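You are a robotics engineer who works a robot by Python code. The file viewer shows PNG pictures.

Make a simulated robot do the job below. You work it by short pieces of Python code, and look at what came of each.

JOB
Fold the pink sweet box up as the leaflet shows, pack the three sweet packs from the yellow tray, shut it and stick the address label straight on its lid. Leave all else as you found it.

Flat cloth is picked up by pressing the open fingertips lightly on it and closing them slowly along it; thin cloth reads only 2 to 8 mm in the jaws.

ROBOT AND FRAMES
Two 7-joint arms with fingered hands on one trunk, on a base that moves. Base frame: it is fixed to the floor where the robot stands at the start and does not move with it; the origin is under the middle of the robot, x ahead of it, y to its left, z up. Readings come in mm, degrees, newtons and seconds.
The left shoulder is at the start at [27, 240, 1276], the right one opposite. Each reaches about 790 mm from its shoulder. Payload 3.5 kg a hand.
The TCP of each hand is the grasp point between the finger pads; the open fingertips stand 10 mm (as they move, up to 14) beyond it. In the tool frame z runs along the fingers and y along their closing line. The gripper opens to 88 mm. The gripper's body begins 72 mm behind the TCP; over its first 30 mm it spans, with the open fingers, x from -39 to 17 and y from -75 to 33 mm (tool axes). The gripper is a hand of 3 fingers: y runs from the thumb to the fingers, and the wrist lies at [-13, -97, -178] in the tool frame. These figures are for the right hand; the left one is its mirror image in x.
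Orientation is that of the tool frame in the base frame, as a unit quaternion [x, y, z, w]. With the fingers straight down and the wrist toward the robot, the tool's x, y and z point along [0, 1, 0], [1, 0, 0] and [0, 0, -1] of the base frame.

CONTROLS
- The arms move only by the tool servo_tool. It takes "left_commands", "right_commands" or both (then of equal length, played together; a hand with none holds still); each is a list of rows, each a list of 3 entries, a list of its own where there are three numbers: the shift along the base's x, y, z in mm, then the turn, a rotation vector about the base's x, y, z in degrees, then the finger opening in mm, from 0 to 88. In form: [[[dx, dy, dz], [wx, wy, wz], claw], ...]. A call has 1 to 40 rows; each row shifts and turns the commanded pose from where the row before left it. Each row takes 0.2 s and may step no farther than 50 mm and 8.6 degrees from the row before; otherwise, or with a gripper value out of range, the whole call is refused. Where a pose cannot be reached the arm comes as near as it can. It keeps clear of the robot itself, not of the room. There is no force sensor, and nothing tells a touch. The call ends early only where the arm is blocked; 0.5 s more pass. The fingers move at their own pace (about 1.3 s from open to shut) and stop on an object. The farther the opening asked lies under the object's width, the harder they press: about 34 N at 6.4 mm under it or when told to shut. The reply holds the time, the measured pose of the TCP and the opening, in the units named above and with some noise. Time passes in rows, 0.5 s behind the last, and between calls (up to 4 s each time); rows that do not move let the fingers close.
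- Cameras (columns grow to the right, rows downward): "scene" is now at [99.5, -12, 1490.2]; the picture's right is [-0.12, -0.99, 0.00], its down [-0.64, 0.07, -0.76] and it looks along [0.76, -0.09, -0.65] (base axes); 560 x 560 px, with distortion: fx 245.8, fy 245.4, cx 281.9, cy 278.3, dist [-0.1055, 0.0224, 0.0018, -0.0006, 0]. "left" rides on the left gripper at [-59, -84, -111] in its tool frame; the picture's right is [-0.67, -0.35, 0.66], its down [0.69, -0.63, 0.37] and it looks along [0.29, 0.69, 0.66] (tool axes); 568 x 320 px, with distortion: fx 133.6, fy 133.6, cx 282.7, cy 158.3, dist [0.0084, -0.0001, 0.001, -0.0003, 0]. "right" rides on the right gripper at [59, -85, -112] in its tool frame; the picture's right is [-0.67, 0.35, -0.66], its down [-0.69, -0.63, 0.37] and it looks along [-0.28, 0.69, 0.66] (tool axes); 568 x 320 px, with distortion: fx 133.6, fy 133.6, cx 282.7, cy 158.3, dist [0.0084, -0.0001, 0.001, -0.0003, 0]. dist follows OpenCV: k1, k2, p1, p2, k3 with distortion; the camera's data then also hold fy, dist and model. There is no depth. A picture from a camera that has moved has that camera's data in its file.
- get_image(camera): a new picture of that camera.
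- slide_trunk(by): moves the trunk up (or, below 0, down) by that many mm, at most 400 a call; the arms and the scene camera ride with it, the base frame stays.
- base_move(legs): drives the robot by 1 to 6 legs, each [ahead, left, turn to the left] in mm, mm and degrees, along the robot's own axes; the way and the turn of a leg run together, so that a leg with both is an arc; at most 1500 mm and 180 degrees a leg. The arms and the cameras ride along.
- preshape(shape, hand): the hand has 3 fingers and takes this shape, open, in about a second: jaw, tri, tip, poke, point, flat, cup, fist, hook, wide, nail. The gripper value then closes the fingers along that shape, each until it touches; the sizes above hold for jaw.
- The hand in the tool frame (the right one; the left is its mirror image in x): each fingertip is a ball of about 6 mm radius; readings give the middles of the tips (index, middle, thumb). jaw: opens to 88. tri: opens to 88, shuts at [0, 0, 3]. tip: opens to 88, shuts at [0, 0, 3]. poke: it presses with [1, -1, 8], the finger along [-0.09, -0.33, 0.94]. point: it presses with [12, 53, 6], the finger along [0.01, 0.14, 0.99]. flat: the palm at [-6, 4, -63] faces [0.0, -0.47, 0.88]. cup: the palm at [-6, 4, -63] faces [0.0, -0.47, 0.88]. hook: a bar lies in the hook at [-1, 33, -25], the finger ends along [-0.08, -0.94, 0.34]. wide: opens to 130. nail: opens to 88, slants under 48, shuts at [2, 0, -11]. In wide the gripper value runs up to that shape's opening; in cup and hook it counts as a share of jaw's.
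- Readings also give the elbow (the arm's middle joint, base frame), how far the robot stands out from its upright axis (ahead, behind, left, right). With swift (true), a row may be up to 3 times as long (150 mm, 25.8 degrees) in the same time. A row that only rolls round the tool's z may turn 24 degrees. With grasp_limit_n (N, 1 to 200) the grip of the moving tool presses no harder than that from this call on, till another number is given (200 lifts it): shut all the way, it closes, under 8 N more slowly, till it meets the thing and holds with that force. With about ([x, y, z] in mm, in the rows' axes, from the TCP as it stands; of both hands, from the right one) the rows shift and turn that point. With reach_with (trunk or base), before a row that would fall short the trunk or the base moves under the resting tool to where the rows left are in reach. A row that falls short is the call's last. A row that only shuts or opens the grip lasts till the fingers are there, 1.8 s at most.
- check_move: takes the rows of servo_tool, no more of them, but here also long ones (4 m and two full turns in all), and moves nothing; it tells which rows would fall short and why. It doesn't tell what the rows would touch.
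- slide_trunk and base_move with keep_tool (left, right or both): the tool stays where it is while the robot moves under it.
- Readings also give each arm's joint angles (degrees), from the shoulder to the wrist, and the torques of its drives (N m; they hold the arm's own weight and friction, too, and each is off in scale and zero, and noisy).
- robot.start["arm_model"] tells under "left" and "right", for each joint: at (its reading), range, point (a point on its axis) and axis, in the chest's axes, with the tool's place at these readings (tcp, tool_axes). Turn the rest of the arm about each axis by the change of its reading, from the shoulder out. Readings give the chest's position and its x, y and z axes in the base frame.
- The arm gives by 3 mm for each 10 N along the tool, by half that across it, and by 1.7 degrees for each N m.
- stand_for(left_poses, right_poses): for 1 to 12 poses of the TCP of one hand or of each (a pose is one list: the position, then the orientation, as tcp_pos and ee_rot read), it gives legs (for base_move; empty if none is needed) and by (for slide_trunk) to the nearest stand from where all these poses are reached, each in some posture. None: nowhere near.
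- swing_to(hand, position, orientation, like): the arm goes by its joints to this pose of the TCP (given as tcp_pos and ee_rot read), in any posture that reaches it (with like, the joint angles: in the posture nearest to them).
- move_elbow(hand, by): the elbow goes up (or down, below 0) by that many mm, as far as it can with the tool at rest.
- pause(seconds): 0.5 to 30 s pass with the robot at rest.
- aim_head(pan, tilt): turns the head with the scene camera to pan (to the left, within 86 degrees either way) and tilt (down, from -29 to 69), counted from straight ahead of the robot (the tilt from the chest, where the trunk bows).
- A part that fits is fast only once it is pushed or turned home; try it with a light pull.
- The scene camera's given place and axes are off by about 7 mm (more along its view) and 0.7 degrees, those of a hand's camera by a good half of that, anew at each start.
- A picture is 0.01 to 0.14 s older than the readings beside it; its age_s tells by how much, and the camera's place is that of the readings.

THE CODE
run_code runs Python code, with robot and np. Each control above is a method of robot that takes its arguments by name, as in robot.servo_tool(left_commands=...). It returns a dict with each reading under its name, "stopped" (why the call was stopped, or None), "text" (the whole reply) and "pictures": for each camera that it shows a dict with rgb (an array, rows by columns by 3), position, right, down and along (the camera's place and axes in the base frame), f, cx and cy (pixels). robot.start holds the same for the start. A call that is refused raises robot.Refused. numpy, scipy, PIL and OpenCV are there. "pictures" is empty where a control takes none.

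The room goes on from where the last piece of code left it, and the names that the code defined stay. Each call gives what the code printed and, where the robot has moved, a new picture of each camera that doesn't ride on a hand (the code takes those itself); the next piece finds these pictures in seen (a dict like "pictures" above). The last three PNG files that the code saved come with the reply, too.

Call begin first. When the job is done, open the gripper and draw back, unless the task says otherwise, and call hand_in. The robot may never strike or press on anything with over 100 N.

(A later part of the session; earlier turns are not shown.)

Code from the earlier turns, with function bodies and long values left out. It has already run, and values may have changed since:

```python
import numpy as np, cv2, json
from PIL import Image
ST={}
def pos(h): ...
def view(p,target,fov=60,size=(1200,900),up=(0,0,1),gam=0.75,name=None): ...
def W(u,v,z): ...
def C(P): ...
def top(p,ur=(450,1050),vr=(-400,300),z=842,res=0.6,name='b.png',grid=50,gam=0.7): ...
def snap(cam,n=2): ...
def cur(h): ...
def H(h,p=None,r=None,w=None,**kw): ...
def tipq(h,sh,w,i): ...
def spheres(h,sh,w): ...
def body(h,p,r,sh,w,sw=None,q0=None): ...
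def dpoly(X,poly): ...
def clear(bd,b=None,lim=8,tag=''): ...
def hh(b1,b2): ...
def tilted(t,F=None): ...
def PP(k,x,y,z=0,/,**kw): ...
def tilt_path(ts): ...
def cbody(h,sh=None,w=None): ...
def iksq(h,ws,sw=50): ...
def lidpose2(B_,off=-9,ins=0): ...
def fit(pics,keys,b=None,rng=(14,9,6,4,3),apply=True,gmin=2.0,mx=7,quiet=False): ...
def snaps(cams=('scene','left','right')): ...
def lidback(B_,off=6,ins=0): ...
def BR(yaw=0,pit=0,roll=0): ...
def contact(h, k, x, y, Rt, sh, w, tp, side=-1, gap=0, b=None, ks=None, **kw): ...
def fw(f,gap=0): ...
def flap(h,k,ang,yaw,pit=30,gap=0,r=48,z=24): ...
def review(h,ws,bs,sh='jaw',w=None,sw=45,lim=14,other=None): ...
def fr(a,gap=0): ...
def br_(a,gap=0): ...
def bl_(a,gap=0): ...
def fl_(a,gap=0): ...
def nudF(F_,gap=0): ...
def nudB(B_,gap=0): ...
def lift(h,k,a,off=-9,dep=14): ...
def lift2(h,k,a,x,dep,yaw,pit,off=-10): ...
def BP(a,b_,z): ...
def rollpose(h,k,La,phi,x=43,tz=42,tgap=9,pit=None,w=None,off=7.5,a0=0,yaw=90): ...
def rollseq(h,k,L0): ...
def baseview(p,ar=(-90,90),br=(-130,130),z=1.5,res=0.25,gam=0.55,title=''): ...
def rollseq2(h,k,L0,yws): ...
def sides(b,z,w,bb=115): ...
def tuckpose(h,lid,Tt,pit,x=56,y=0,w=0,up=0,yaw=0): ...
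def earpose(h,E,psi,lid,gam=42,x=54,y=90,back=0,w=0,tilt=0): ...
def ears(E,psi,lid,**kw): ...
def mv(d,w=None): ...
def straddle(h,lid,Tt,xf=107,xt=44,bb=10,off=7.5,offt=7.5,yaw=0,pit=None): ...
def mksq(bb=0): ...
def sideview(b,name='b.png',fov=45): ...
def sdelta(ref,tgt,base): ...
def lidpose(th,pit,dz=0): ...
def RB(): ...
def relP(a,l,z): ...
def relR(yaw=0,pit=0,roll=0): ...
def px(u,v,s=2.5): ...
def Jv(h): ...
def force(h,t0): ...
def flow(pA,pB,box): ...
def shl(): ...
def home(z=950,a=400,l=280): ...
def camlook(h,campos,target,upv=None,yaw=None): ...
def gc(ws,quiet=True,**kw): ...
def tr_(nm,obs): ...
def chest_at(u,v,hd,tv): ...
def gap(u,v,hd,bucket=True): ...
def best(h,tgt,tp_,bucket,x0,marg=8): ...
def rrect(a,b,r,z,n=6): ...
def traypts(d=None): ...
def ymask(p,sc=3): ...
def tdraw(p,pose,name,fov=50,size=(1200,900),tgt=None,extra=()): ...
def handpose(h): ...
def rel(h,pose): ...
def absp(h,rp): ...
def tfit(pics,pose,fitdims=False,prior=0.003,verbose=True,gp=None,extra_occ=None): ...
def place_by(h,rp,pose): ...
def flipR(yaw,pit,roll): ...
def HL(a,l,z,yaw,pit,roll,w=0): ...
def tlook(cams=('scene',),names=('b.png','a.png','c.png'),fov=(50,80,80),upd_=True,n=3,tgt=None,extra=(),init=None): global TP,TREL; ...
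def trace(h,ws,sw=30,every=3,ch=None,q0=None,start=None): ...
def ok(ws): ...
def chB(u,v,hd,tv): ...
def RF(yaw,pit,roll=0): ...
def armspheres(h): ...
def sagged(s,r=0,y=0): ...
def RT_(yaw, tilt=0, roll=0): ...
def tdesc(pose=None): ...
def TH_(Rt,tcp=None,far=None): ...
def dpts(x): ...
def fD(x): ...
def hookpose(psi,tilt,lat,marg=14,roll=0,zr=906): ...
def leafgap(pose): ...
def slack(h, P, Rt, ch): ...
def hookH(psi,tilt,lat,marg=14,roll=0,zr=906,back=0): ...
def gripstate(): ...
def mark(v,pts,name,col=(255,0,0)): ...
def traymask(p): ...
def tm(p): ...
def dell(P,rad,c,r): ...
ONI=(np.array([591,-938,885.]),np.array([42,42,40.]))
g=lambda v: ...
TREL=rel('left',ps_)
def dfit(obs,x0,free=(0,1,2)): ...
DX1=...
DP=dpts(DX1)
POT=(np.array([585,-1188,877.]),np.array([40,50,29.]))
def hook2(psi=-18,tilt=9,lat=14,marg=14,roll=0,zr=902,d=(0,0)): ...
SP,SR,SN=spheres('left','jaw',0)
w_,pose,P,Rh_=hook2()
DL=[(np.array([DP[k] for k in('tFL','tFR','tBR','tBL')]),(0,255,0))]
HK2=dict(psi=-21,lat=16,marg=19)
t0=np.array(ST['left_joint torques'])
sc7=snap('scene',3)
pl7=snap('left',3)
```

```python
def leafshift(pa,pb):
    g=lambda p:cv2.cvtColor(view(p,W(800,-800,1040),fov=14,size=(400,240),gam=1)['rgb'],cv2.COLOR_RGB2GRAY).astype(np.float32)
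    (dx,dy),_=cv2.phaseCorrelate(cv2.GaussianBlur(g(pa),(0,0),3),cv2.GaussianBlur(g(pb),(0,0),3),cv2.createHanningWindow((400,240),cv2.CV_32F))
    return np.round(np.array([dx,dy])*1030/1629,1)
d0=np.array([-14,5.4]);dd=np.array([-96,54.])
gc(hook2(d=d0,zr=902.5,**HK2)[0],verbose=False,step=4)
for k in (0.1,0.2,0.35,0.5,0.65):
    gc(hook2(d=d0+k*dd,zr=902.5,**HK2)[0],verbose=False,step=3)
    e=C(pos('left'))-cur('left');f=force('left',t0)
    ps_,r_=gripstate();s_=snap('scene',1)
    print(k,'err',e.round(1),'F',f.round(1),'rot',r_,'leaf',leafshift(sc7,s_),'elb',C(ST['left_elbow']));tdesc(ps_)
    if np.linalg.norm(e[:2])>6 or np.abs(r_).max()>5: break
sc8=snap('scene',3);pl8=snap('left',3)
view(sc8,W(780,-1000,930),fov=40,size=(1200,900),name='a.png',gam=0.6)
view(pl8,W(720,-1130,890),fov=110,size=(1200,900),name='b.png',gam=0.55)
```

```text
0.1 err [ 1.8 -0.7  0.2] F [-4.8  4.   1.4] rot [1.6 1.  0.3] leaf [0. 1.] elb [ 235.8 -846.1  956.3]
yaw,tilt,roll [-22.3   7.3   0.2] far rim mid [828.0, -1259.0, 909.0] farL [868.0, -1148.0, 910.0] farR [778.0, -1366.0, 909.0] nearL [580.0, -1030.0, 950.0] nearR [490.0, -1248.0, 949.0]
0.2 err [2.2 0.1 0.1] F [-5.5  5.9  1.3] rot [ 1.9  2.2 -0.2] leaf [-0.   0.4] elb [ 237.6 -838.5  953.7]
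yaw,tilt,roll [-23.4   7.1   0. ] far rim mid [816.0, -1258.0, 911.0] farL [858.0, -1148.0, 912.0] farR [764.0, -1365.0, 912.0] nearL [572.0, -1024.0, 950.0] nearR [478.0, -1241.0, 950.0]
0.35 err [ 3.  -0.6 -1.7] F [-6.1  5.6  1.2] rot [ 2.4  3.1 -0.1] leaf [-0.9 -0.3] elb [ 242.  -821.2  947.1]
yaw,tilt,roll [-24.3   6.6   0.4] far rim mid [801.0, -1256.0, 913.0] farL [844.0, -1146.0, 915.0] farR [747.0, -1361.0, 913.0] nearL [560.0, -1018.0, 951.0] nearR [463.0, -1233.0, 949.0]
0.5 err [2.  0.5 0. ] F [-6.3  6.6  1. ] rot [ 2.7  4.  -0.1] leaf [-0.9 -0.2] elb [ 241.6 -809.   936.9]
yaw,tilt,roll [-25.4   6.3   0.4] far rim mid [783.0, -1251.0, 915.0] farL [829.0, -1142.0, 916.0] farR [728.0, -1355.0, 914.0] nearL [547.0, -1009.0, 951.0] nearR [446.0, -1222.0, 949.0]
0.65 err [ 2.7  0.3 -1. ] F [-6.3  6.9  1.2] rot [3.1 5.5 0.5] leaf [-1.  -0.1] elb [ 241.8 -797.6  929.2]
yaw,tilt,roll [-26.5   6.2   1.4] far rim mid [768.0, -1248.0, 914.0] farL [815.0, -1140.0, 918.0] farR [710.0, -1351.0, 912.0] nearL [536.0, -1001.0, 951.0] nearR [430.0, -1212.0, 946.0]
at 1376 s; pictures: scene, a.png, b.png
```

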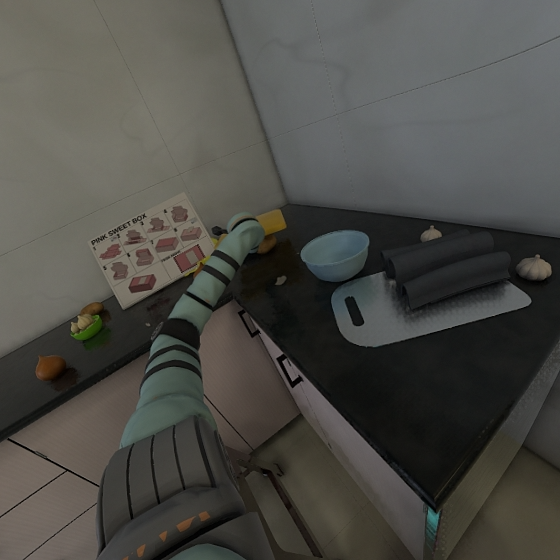

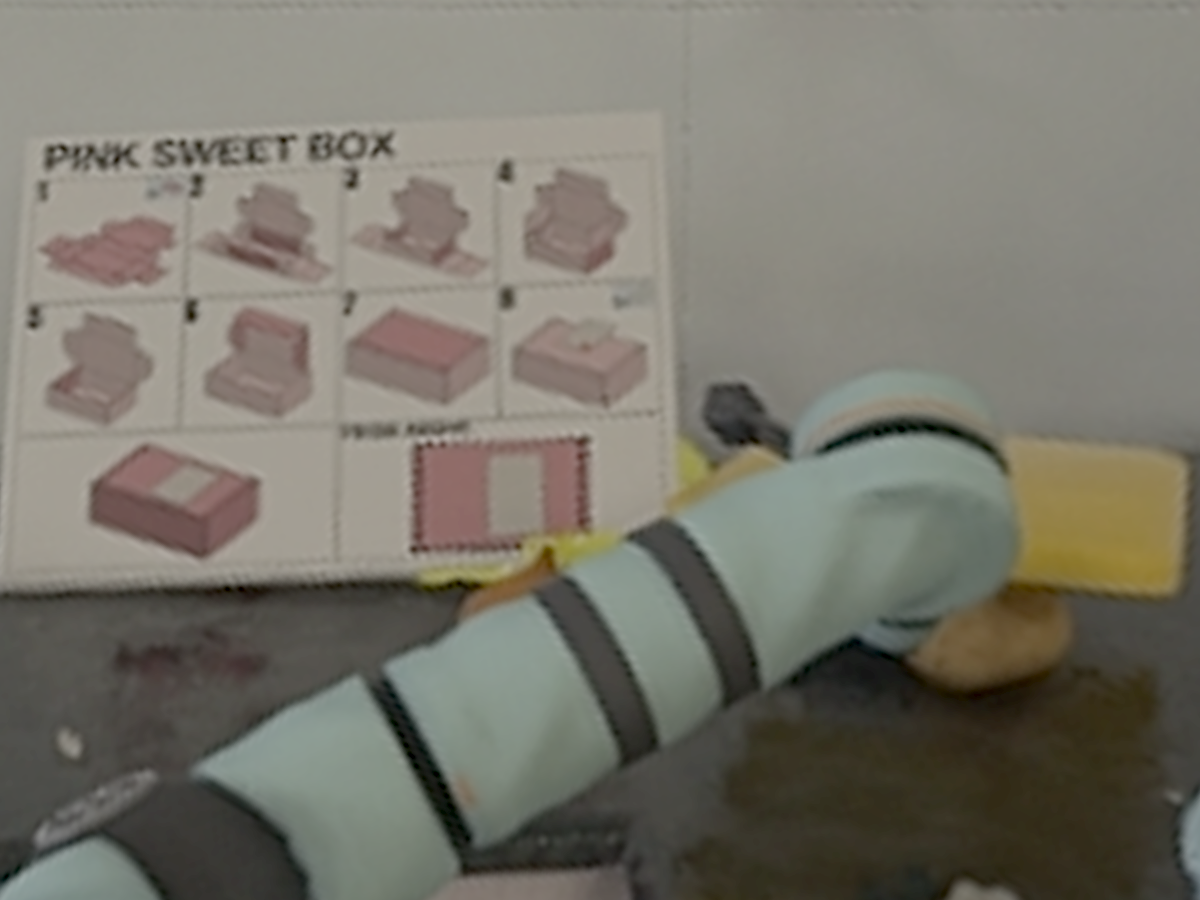

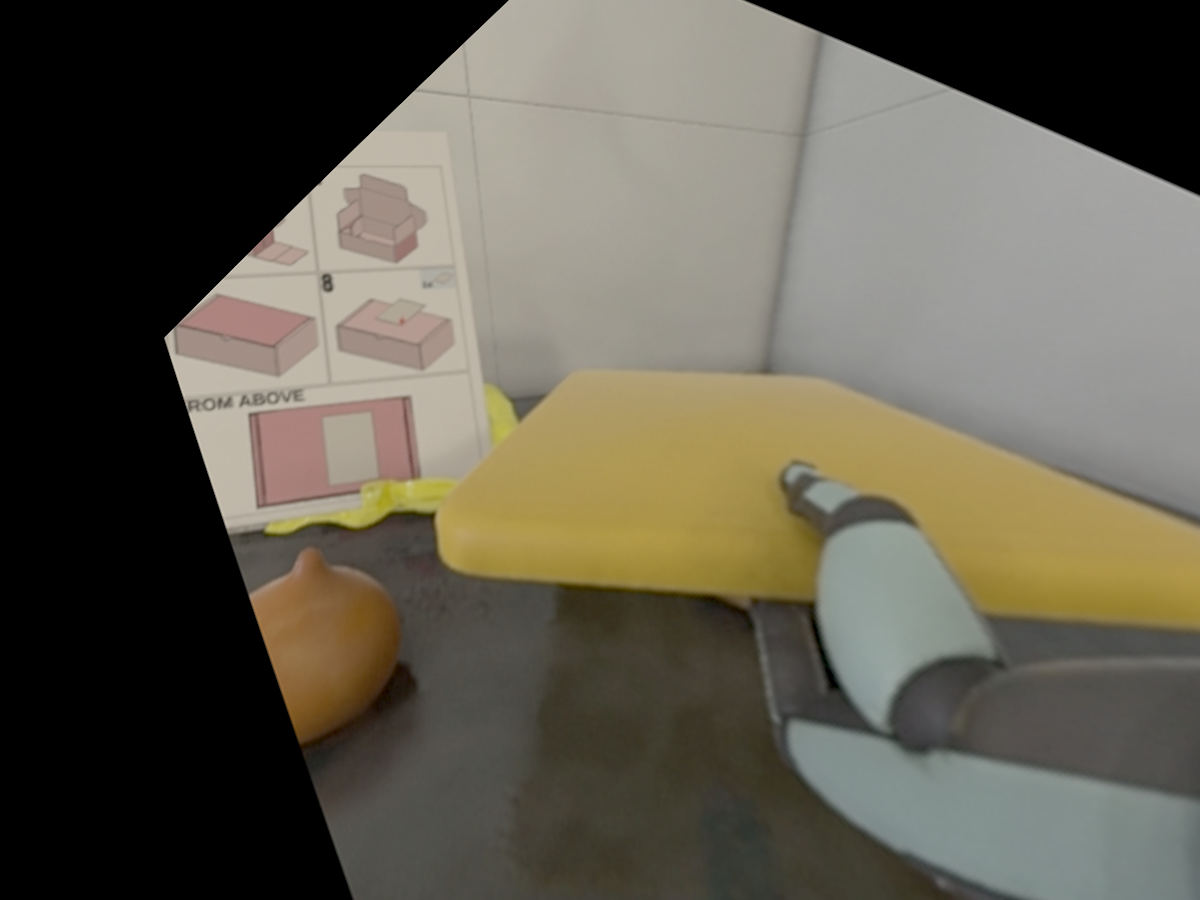

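```python
dk=d0+0.65*dd+np.array([5,-2.3])
gc(hook2(d=dk,zr=902.5,**HK2)[0],verbose=False,step=2)
gc([hook2(d=dk,zr=925,tilt=6,**HK2)[0],hook2(d=dk,zr=965,tilt=1,**HK2)[0]],verbose=False,step=6,ang=1)
ps_,r_=gripstate();print(r_);tdesc(ps_);TREL=rel('left',ps_)
gc([TH_(RT_(-30,-3,-1),tcp=(470,-1100,1080)),TH_(RT_(-42,-4,-1),tcp=(430,-1100,1170))],step=15,ang=3)
sc9=snap('scene',4);pl9=snap('left',4)
V1=view(sc9,W(720,-1160,890),fov=16,size=(1000,800),name='a.png',gam=0.55)
V2=view(pl9,W(700,-1160,890),fov=45,size=(1000,800),name='b.png',gam=0.55)
```

```text
[ -3.2   2.  -10.1]
yaw,tilt,roll [-25.9   6.   -9.3] far rim mid [768.0, -1247.0, 936.0] farL [813.0, -1139.0, 918.0] farR [715.0, -1351.0, 956.0] nearL [532.0, -1003.0, 950.0] nearR [434.0, -1214.0, 988.0]
left at [  428.5 -1100.3  1171. ] err [-1.5 -0.3  1. ] rot err 0.2 w 0.0 sw 50 q [4, 86, 66, 96, 60, -93, -130]
at 1382 s; pictures: scene, a.png, b.png
```

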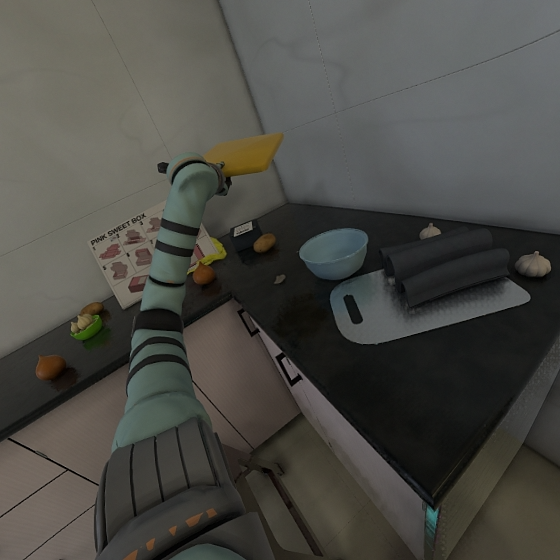

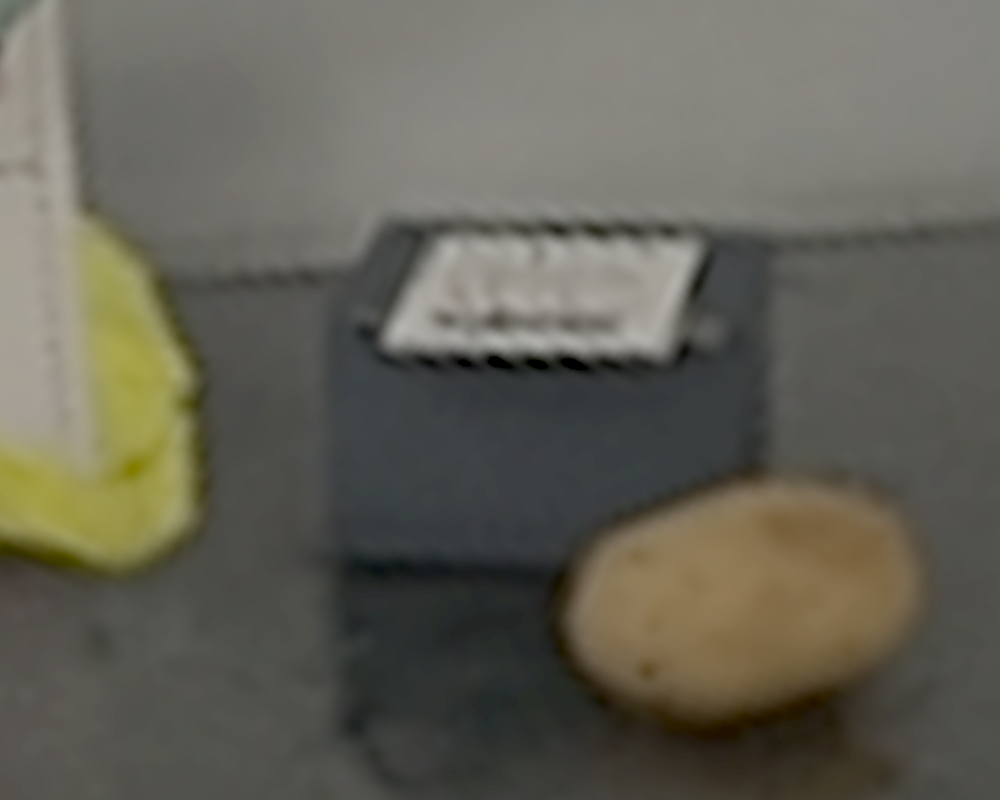

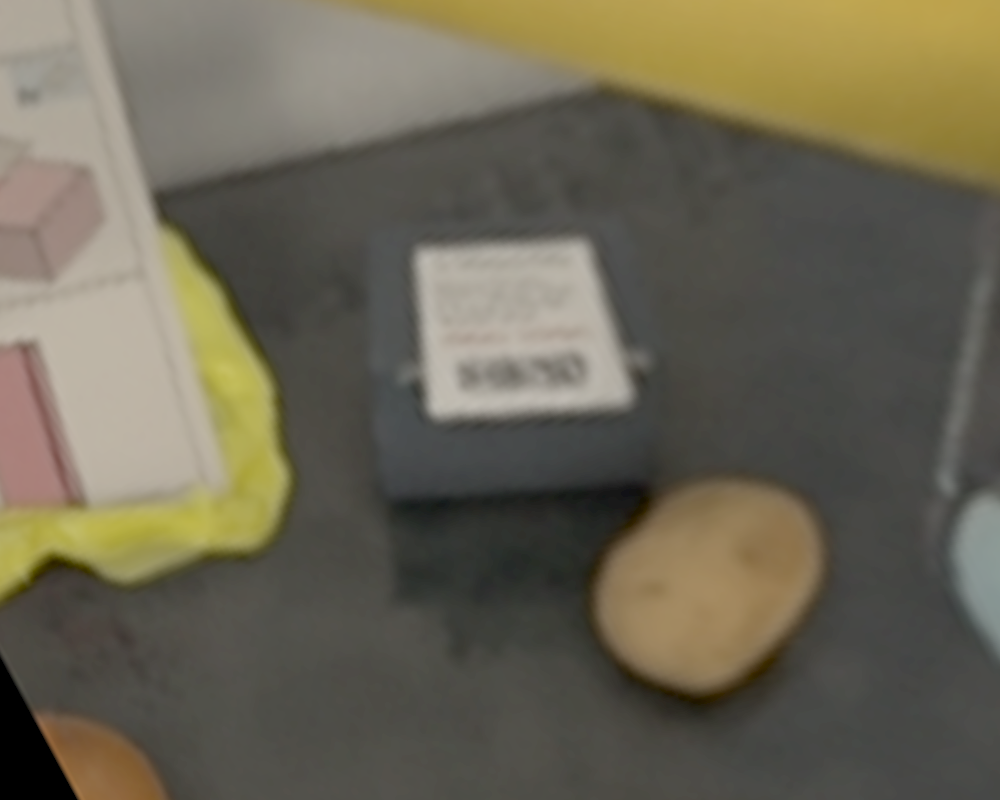

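```python
DX2=dfit([(V1,dict(tBL=(378,225),tBR=(768,240),FL=(378,350),FR=(672,362),bFL=(338,562),BL=(440,238),BR=(708,242))),(V2,dict(BL=(414,246),BR=(586,238),FL=(430,417),FR=(635,406),bFL=(388,498),bFR=(648,484)))],DX1)
DP=dpts(DX2);print({k:v.round() for k,v in DP.items()})
ps=tlook(('scene','left'),fov=(45,110,80),upd_=False);tdesc()
top(pl9,(500,900),(-1300,-860),z=870,res=0.45,name='c.png')
```

```text
[  684.5 -1161.3   -23.2   103.7   117.5   923.3   -32.9   112.4    78.4     2.1] res mm [2.7, -1.0, 1.2, -2.0, 0.9, 0.5, 0.2, -0.0, -1.3, -0.1, -0.3, 0.7, -1.8, 1.9, -0.4, 3.3, -0.3, 2.4, -0.3, -0.3, -0.7, -1.6, -1.0, 0.2, 1.2, -2.4]
{'tBL': array([  803., -1148.,   923.]), 'tBR': array([  757., -1256.,   923.]), 'tFL': array([  708., -1107.,   923.]), 'tFR': array([  661., -1215.,   923.]), 'bFL': array([  708., -1107.,   850.]), 'bFR': array([  661., -1215.,   850.]), 'bBL': array([  803., -1148.,   850.]), 'BL': array([  773., -1157.,   924.]), 'BR': array([  742., -1229.,   924.]), 'FL': array([  670., -1112.,   922.]), 'FR': array([  639., -1184.,   922.])}
tray t [  524.8 -1187.2  1195.6] euler ZYX [-132.6    9.2 -170.5] res 0.33 n [75, 94] 
sag [-15.9   3.4  -4.6] tips in tray [[0.4, 128.3, 4.2], [15.7, 129.3, 5.8], [6.6, 131.9, -5.0]] zmin 1133
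yaw,tilt,roll [-44.1  -9.4   9.3] far rim mid [644.0, -1299.0, 1204.0] farL [719.0, -1209.0, 1222.0] farR [561.0, -1381.0, 1184.0] nearL [497.0, -994.0, 1170.0] nearR [339.0, -1165.0, 1133.0]
at 1382 s; pictures: b.png, a.png, c.png
```

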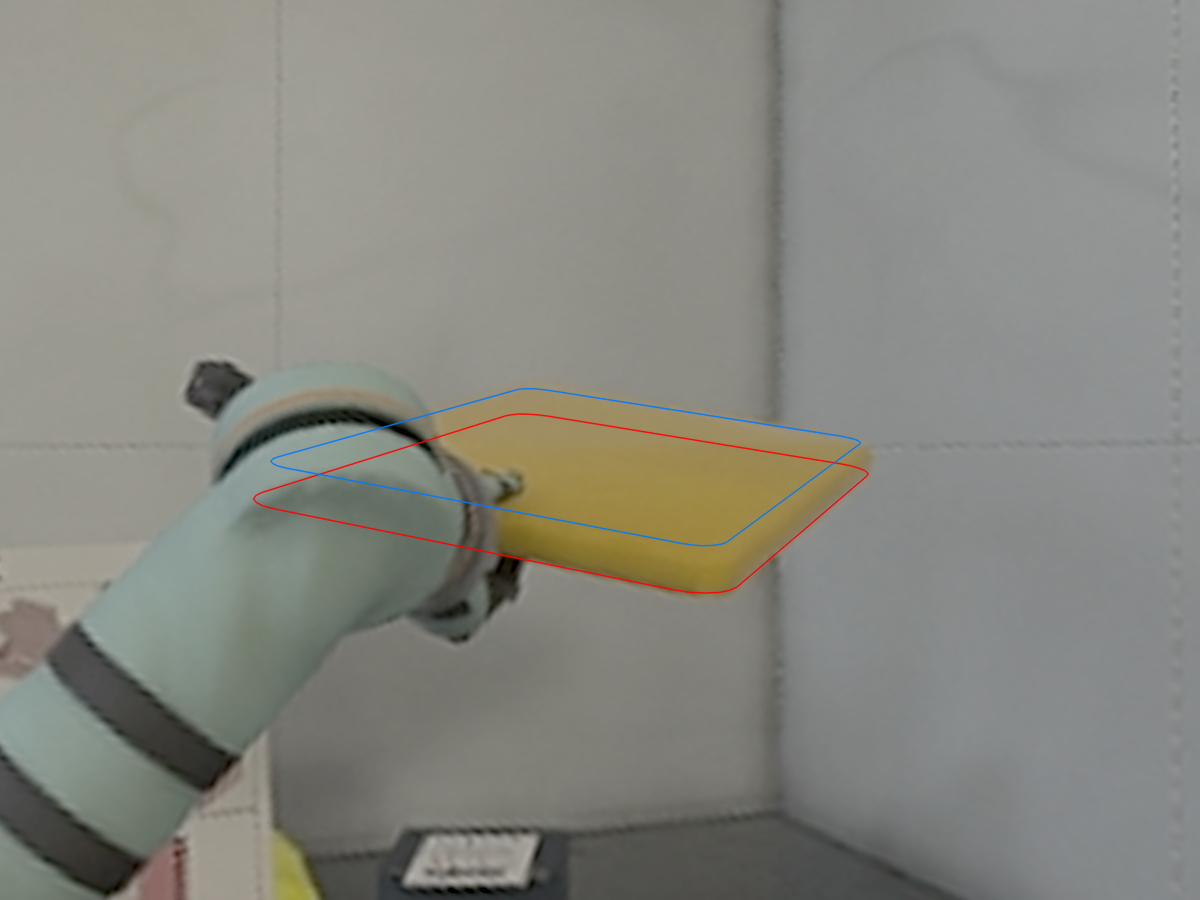

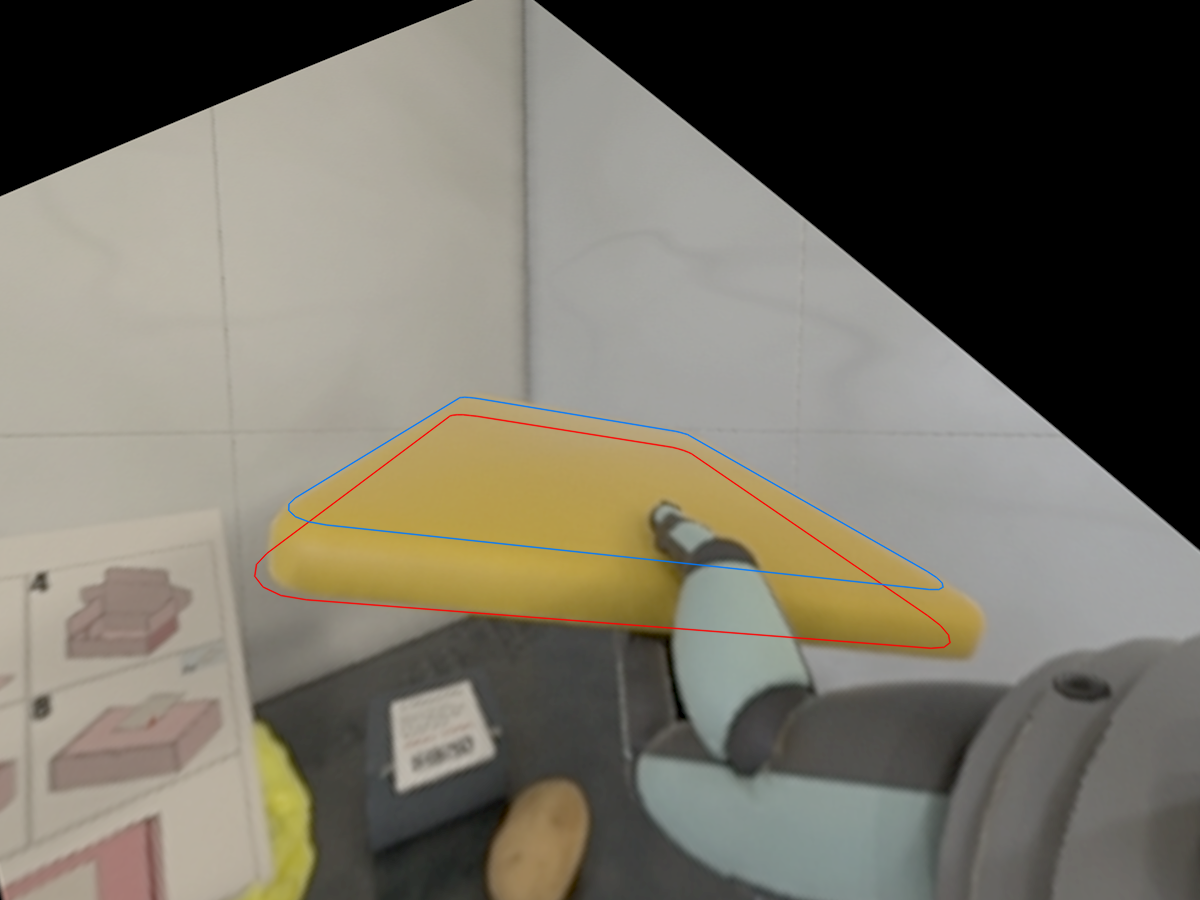

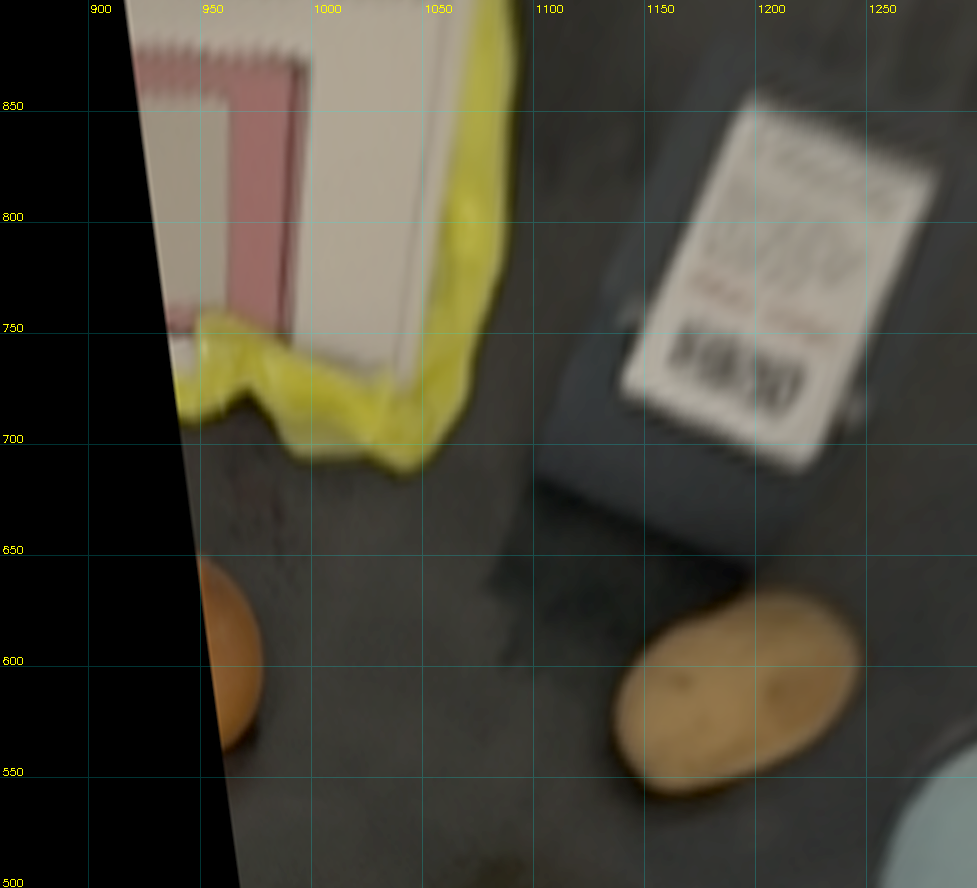

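```python
TREL=rel('left',TP)
gc([TH_(RT_(-40,-3,0),tcp=(460,-1100,1120))],step=15,ang=3)
HK3=dict(psi=-35,lat=-33,marg=18)
w_,pose,P,Rh_=hook2(**HK3);tdesc(pose);print(P)
print('disp in tray',pose[0].inv().apply(np.array([DP[k] for k in('tBL','tBR','tFL','tFR')])-pose[1]).round())
HK3=dict(psi=-35,lat=33,marg=18)
w_,pose,P,Rh_=hook2(**HK3);tdesc(pose);print(P)
print('disp in tray',pose[0].inv().apply(np.array([DP[k] for k in('tBL','tBR','tFL','tFR')])-pose[1]).round())
gc([hook2(tilt=2,zr=965,**HK3)[0]],step=15,ang=3)
DL=[(np.array([DP[k] for k in('tFL','tFR','tBR','tBL')]),(0,255,0))]
ps=tlook(('scene','left'),extra=DL,fov=(35,110,80),upd_=True);tdesc()
print('disp in tray',TP[0].inv().apply(np.array([DP[k] for k in('tBL','tBR','tFL','tFR')])-TP[1]).round())
```

```text
left at [  459.6 -1100.8  1121.4] err [-0.4 -0.8  1.4] rot err 0.3 w 0.0 sw 51 q [4, 84, 63, 91, 63, -93, -122]
yaw,tilt,roll [-35.   9.   0.] far rim mid [753.0, -1294.0, 902.0] farL [816.0, -1194.0, 903.0] farR [680.0, -1387.0, 903.0] nearL [562.0, -1016.0, 952.0] nearR [426.0, -1209.0, 952.0]
[  513.6 -1132.5   964.6]
disp in tray [[-148. -118.    4.]
 [ -33. -141.    1.]
 [-127.  -17.   20.]
 [ -12.  -41.   17.]]
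yaw,tilt,roll [-35.   9.   0.] far rim mid [790.0, -1239.0, 902.0] farL [854.0, -1140.0, 903.0] farR [718.0, -1333.0, 903.0] nearL [600.0, -962.0, 952.0] nearR [464.0, -1155.0, 952.0]
[  551.4 -1078.4   964.6]
disp in tray [[ -82. -118.    4.]
 [  33. -141.    1.]
 [ -61.  -17.   20.]
 [  54.  -41.   17.]]
left at [  544.3 -1075.7   992.5] err [-2.6 -0.4  0.5] rot err 0.3 w 0.0 sw 52 q [2, 74, 56, 81, 52, -76, -130]
tray t [  652.6 -1145.7   989.9] euler ZYX [-124.5    0.2  177.9] res 0.35 n [64, 92] 
sag [-15.7   3.   -4.3] tips in tray [[-1.1, 125.4, 4.0], [13.6, 126.2, 6.2], [5.0, 129.0, -5.3]] zmin 965
yaw,tilt,roll [-34.5   2.1   0.2] far rim mid [786.0, -1237.0, 965.0] farL [848.0, -1137.0, 966.0] farR [715.0, -1331.0, 965.0] nearL [590.0, -959.0, 977.0] nearR [456.0, -1154.0, 976.0]
disp in tray [[ -83. -128.   62.]
 [  32. -151.   61.]
 [ -63.  -26.   66.]
 [  53.  -49.   65.]]
at 1386 s; pictures: scene, b.png, a.png
```

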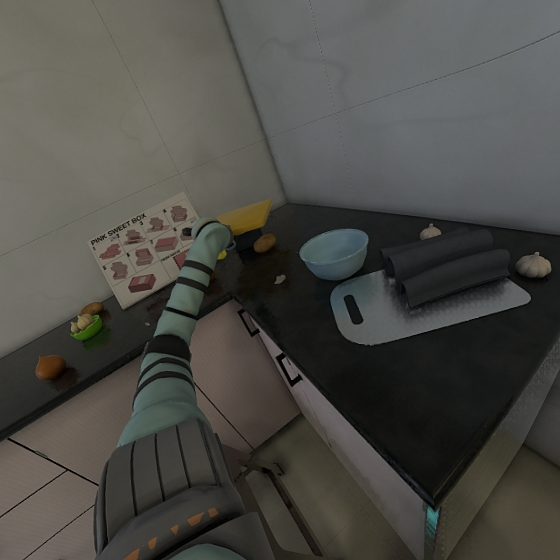

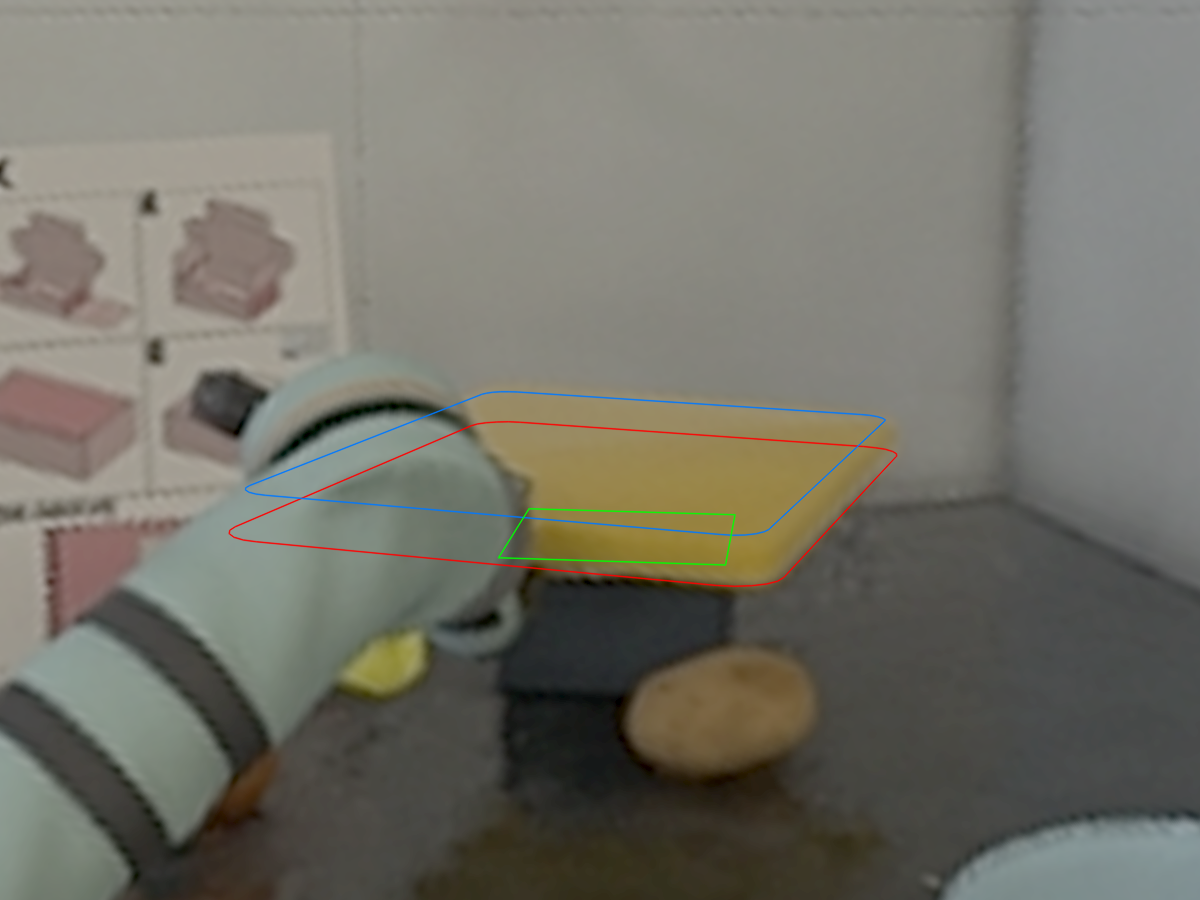

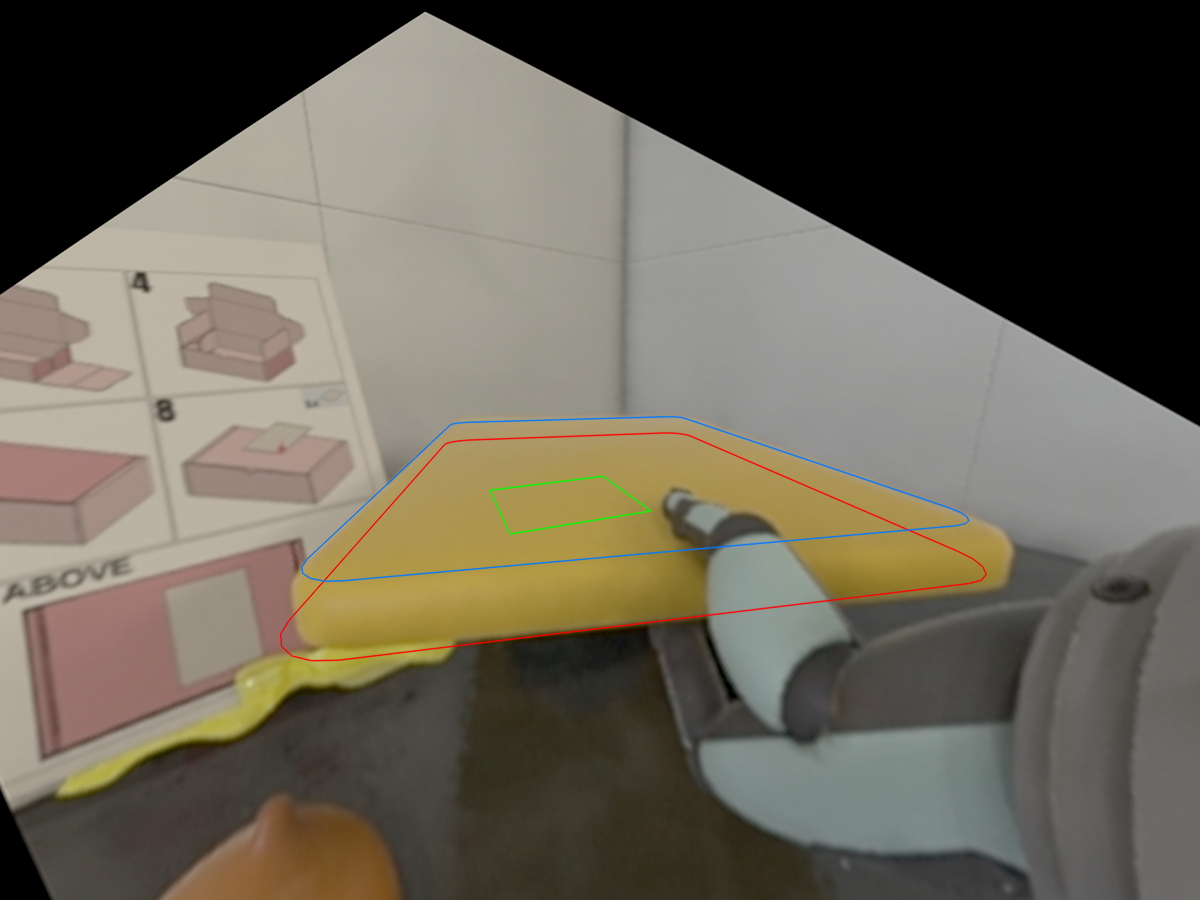

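```python
HK3=dict(psi=-35,lat=18,marg=19)
gc([hook2(tilt=4,zr=942,**HK3)[0]],step=8,ang=1,verbose=False)
for tl,zr in ((7,920),(8.5,908),(9,903)):
    gc([hook2(tilt=tl,zr=zr,**HK3)[0]],step=5,ang=1,verbose=False)
    ps_,r_=gripstate();print(zr,r_,end=' ');tdesc(ps_)
t0=np.array(ST['left_joint torques']);sc10=snap('scene',3)
dd=np.array([-np.cos(np.radians(34)),np.sin(np.radians(34))])
if ps_[0].apply([0,-162.5,19])[2]+ps_[1][2]<911:
  for k in (14,24,34,44,54):
    gc(hook2(d=k*dd,zr=903,**HK3)[0],verbose=False,step=3)
    e=C(pos('left'))-cur('left');f=force('left',t0)
    ps_,r_=gripstate();s_=snap('scene',1)
    print(k,'err',e.round(1),'F',f.round(1),'rot',r_,'elb',C(ST['left_elbow']));tdesc(ps_)
    if np.linalg.norm(e[:2])>6 or np.abs(r_).max()>5: break
sc11=snap('scene',3);pl11=snap('left',3)
va=view(sc10,W(700,-1130,880),fov=24,size=(700,700),gam=0.5);vb=view(sc11,W(700,-1130,880),fov=24,size=(700,700),gam=0.5)
Image.fromarray(np.hstack([va['rgb'],vb['rgb']])).save('a.png')
view(pl11,W(680,-1100,890),fov=110,size=(1200,900),name='b.png',gam=0.55)
```

```text
920 [-0.   0.6  1.2] yaw,tilt,roll [-35.    7.3   1. ] far rim mid [775.0, -1254.0, 922.0] farL [838.0, -1154.0, 925.0] farR [702.0, -1347.0, 920.0] nearL [583.0, -975.0, 965.0] nearR [447.0, -1168.0, 961.0]
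908 [-0.8  0.4  1.4] yaw,tilt,roll [-34.8   9.3   1.4] far rim mid [772.0, -1252.0, 910.0] farL [835.0, -1152.0, 913.0] farR [700.0, -1346.0, 908.0] nearL [581.0, -975.0, 964.0] nearR [445.0, -1169.0, 959.0]
903 [-0.1  0.5  1.3] yaw,tilt,roll [-35.    9.1   1.4] far rim mid [773.0, -1253.0, 908.0] farL [837.0, -1154.0, 911.0] farR [700.0, -1346.0, 906.0] nearL [583.0, -976.0, 961.0] nearR [446.0, -1168.0, 955.0]
14 err [-0.3  0.7  0.9] F [-4.   5.   0.8] rot [0.4 0.9 1.4] elb [ 238.6 -771.1  914.2]
yaw,tilt,roll [-35.4   8.7   1.4] far rim mid [764.0, -1249.0, 908.0] farL [828.0, -1150.0, 912.0] farR [691.0, -1342.0, 906.0] nearL [575.0, -970.0, 959.0] nearR [438.0, -1162.0, 953.0]
24 err [-0.1 -1.6 -0.3] F [-5.8  7.   0.5] rot [0.7 1.6 1. ] elb [ 239.  -765.4  906.3]
yaw,tilt,roll [-36.3   8.4   1.2] far rim mid [753.0, -1248.0, 911.0] farL [819.0, -1150.0, 914.0] farR [678.0, -1340.0, 909.0] nearL [568.0, -966.0, 960.0] nearR [428.0, -1156.0, 955.0]
34 err [-0.2 -1.8  0.4] F [-5.6  7.6 -0.2] rot [0.7 2.  1.1] elb [ 238.5 -760.9  896.9]
yaw,tilt,roll [-36.8   8.4   1.4] far rim mid [741.0, -1245.0, 911.0] farL [808.0, -1147.0, 914.0] farR [666.0, -1336.0, 909.0] nearL [559.0, -961.0, 960.0] nearR [417.0, -1150.0, 955.0]
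44 err [-0.  -1.   0.1] F [-7.2  6.8  0. ] rot [1.3 3.6 1.5] elb [ 237.3 -754.   892.4]
yaw,tilt,roll [-38.1   8.    1.9] far rim mid [731.0, -1245.0, 912.0] farL [800.0, -1150.0, 917.0] farR [653.0, -1334.0, 909.0] nearL [555.0, -958.0, 960.0] nearR [408.0, -1142.0, 952.0]
54 err [ 1.3 -0.3 -1.6] F [-8.3  7.5 -0.7] rot [1.6 4.5 1.8] elb [ 238.1 -748.8  887. ]
yaw,tilt,roll [-39.1   7.7   2.4] far rim mid [722.0, -1242.0, 912.0] farL [792.0, -1148.0, 918.0] farR [643.0, -1330.0, 908.0] nearL [551.0, -951.0, 960.0] nearR [401.0, -1134.0, 950.0]
at 1398 s; pictures: scene, a.png, b.png
```

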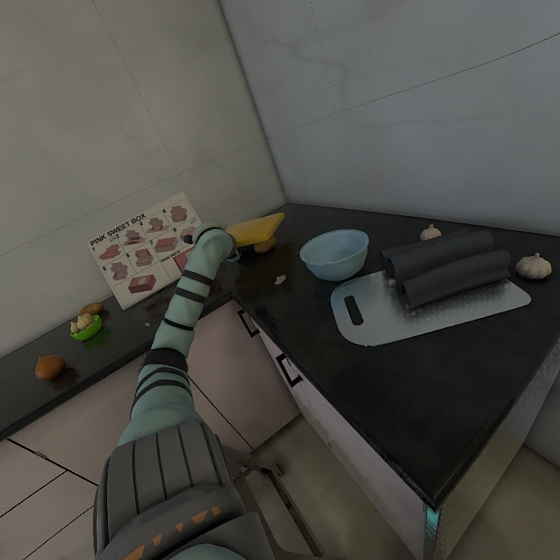

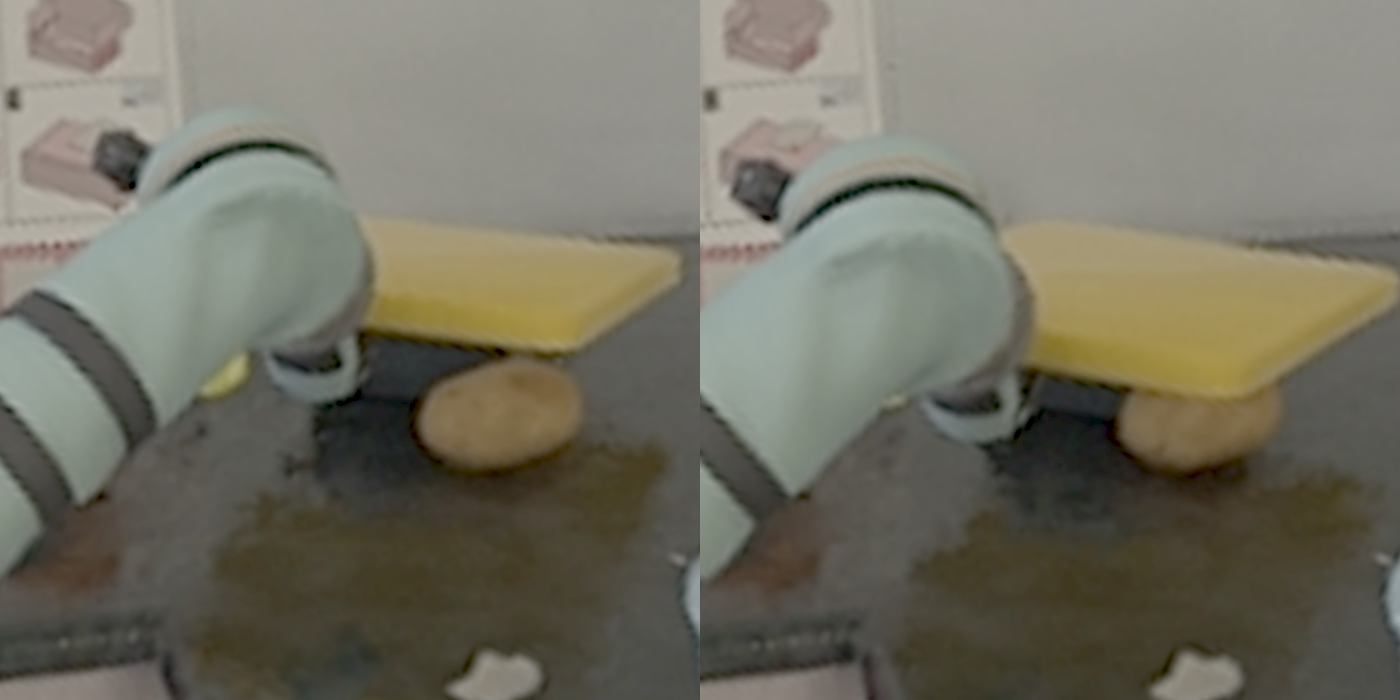

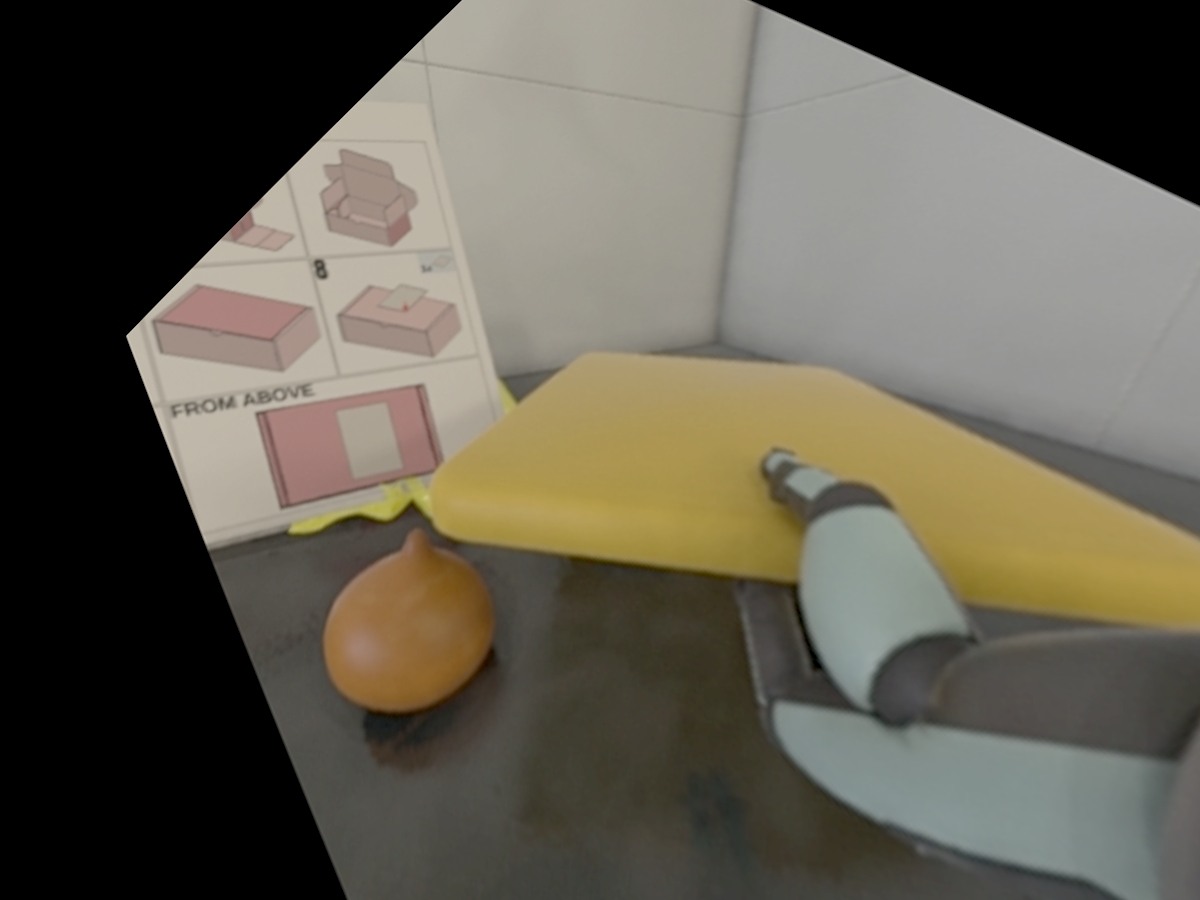

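```python
TREL=rel('left',ps_);Rn=ps_[0];far=Rn.apply([0,-162.5,19])+ps_[1]
def farH(psi,tilt,far,roll=0): return TH_(RT_(psi,tilt,roll),far=far)
f1=far+np.array([9,1,0])
gc(farH(-37.5,7.9,f1,1.5),verbose=False,step=2,ang=0.6)
gc([farH(-37.5,5,f1+[2,-1,22],1),farH(-37.5,1,f1+[2,-1,60],0)],verbose=False,step=5,ang=1)
ps_,r_=gripstate();print(r_);tdesc(ps_);TREL=rel('left',ps_)
gc([TH_(RT_(-42,-3,0),tcp=(470,-1080,1080)),TH_(RT_(-46,-4,0),tcp=(430,-1100,1170))],step=15,ang=3)
sc12=snap('scene',4);pl12=snap('left',4)
V1=view(sc12,W(700,-1140,890),fov=16,size=(1000,800),name='a.png',gam=0.55)
V2=view(pl12,W(680,-1140,890),fov=45,size=(1000,800),name='b.png',gam=0.55)
ps_,r_=gripstate();print(r_);tdesc(ps_)
```

```text
[-1.3 -0.6  0.3]
yaw,tilt,roll [-37.1   2.6  -0. ] far rim mid [733.0, -1238.0, 964.0] farL [800.0, -1141.0, 964.0] farR [658.0, -1329.0, 964.0] nearL [550.0, -952.0, 978.0] nearR [407.0, -1140.0, 979.0]
left at [  428.3 -1099.2  1170.5] err [-1.7  0.8  0.5] rot err 0.2 w 0.0 sw 49 q [4, 90, 68, 91, 71, -99, -119]
[-0.9  0.9 -1.1]
yaw,tilt,roll [-47.2  -3.   -1. ] far rim mid [623.0, -1313.0, 1173.0] farL [706.0, -1229.0, 1170.0] farR [532.0, -1389.0, 1174.0] nearL [493.0, -999.0, 1154.0] nearR [319.0, -1159.0, 1158.0]
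at 1404 s; pictures: scene, a.png, b.png
```

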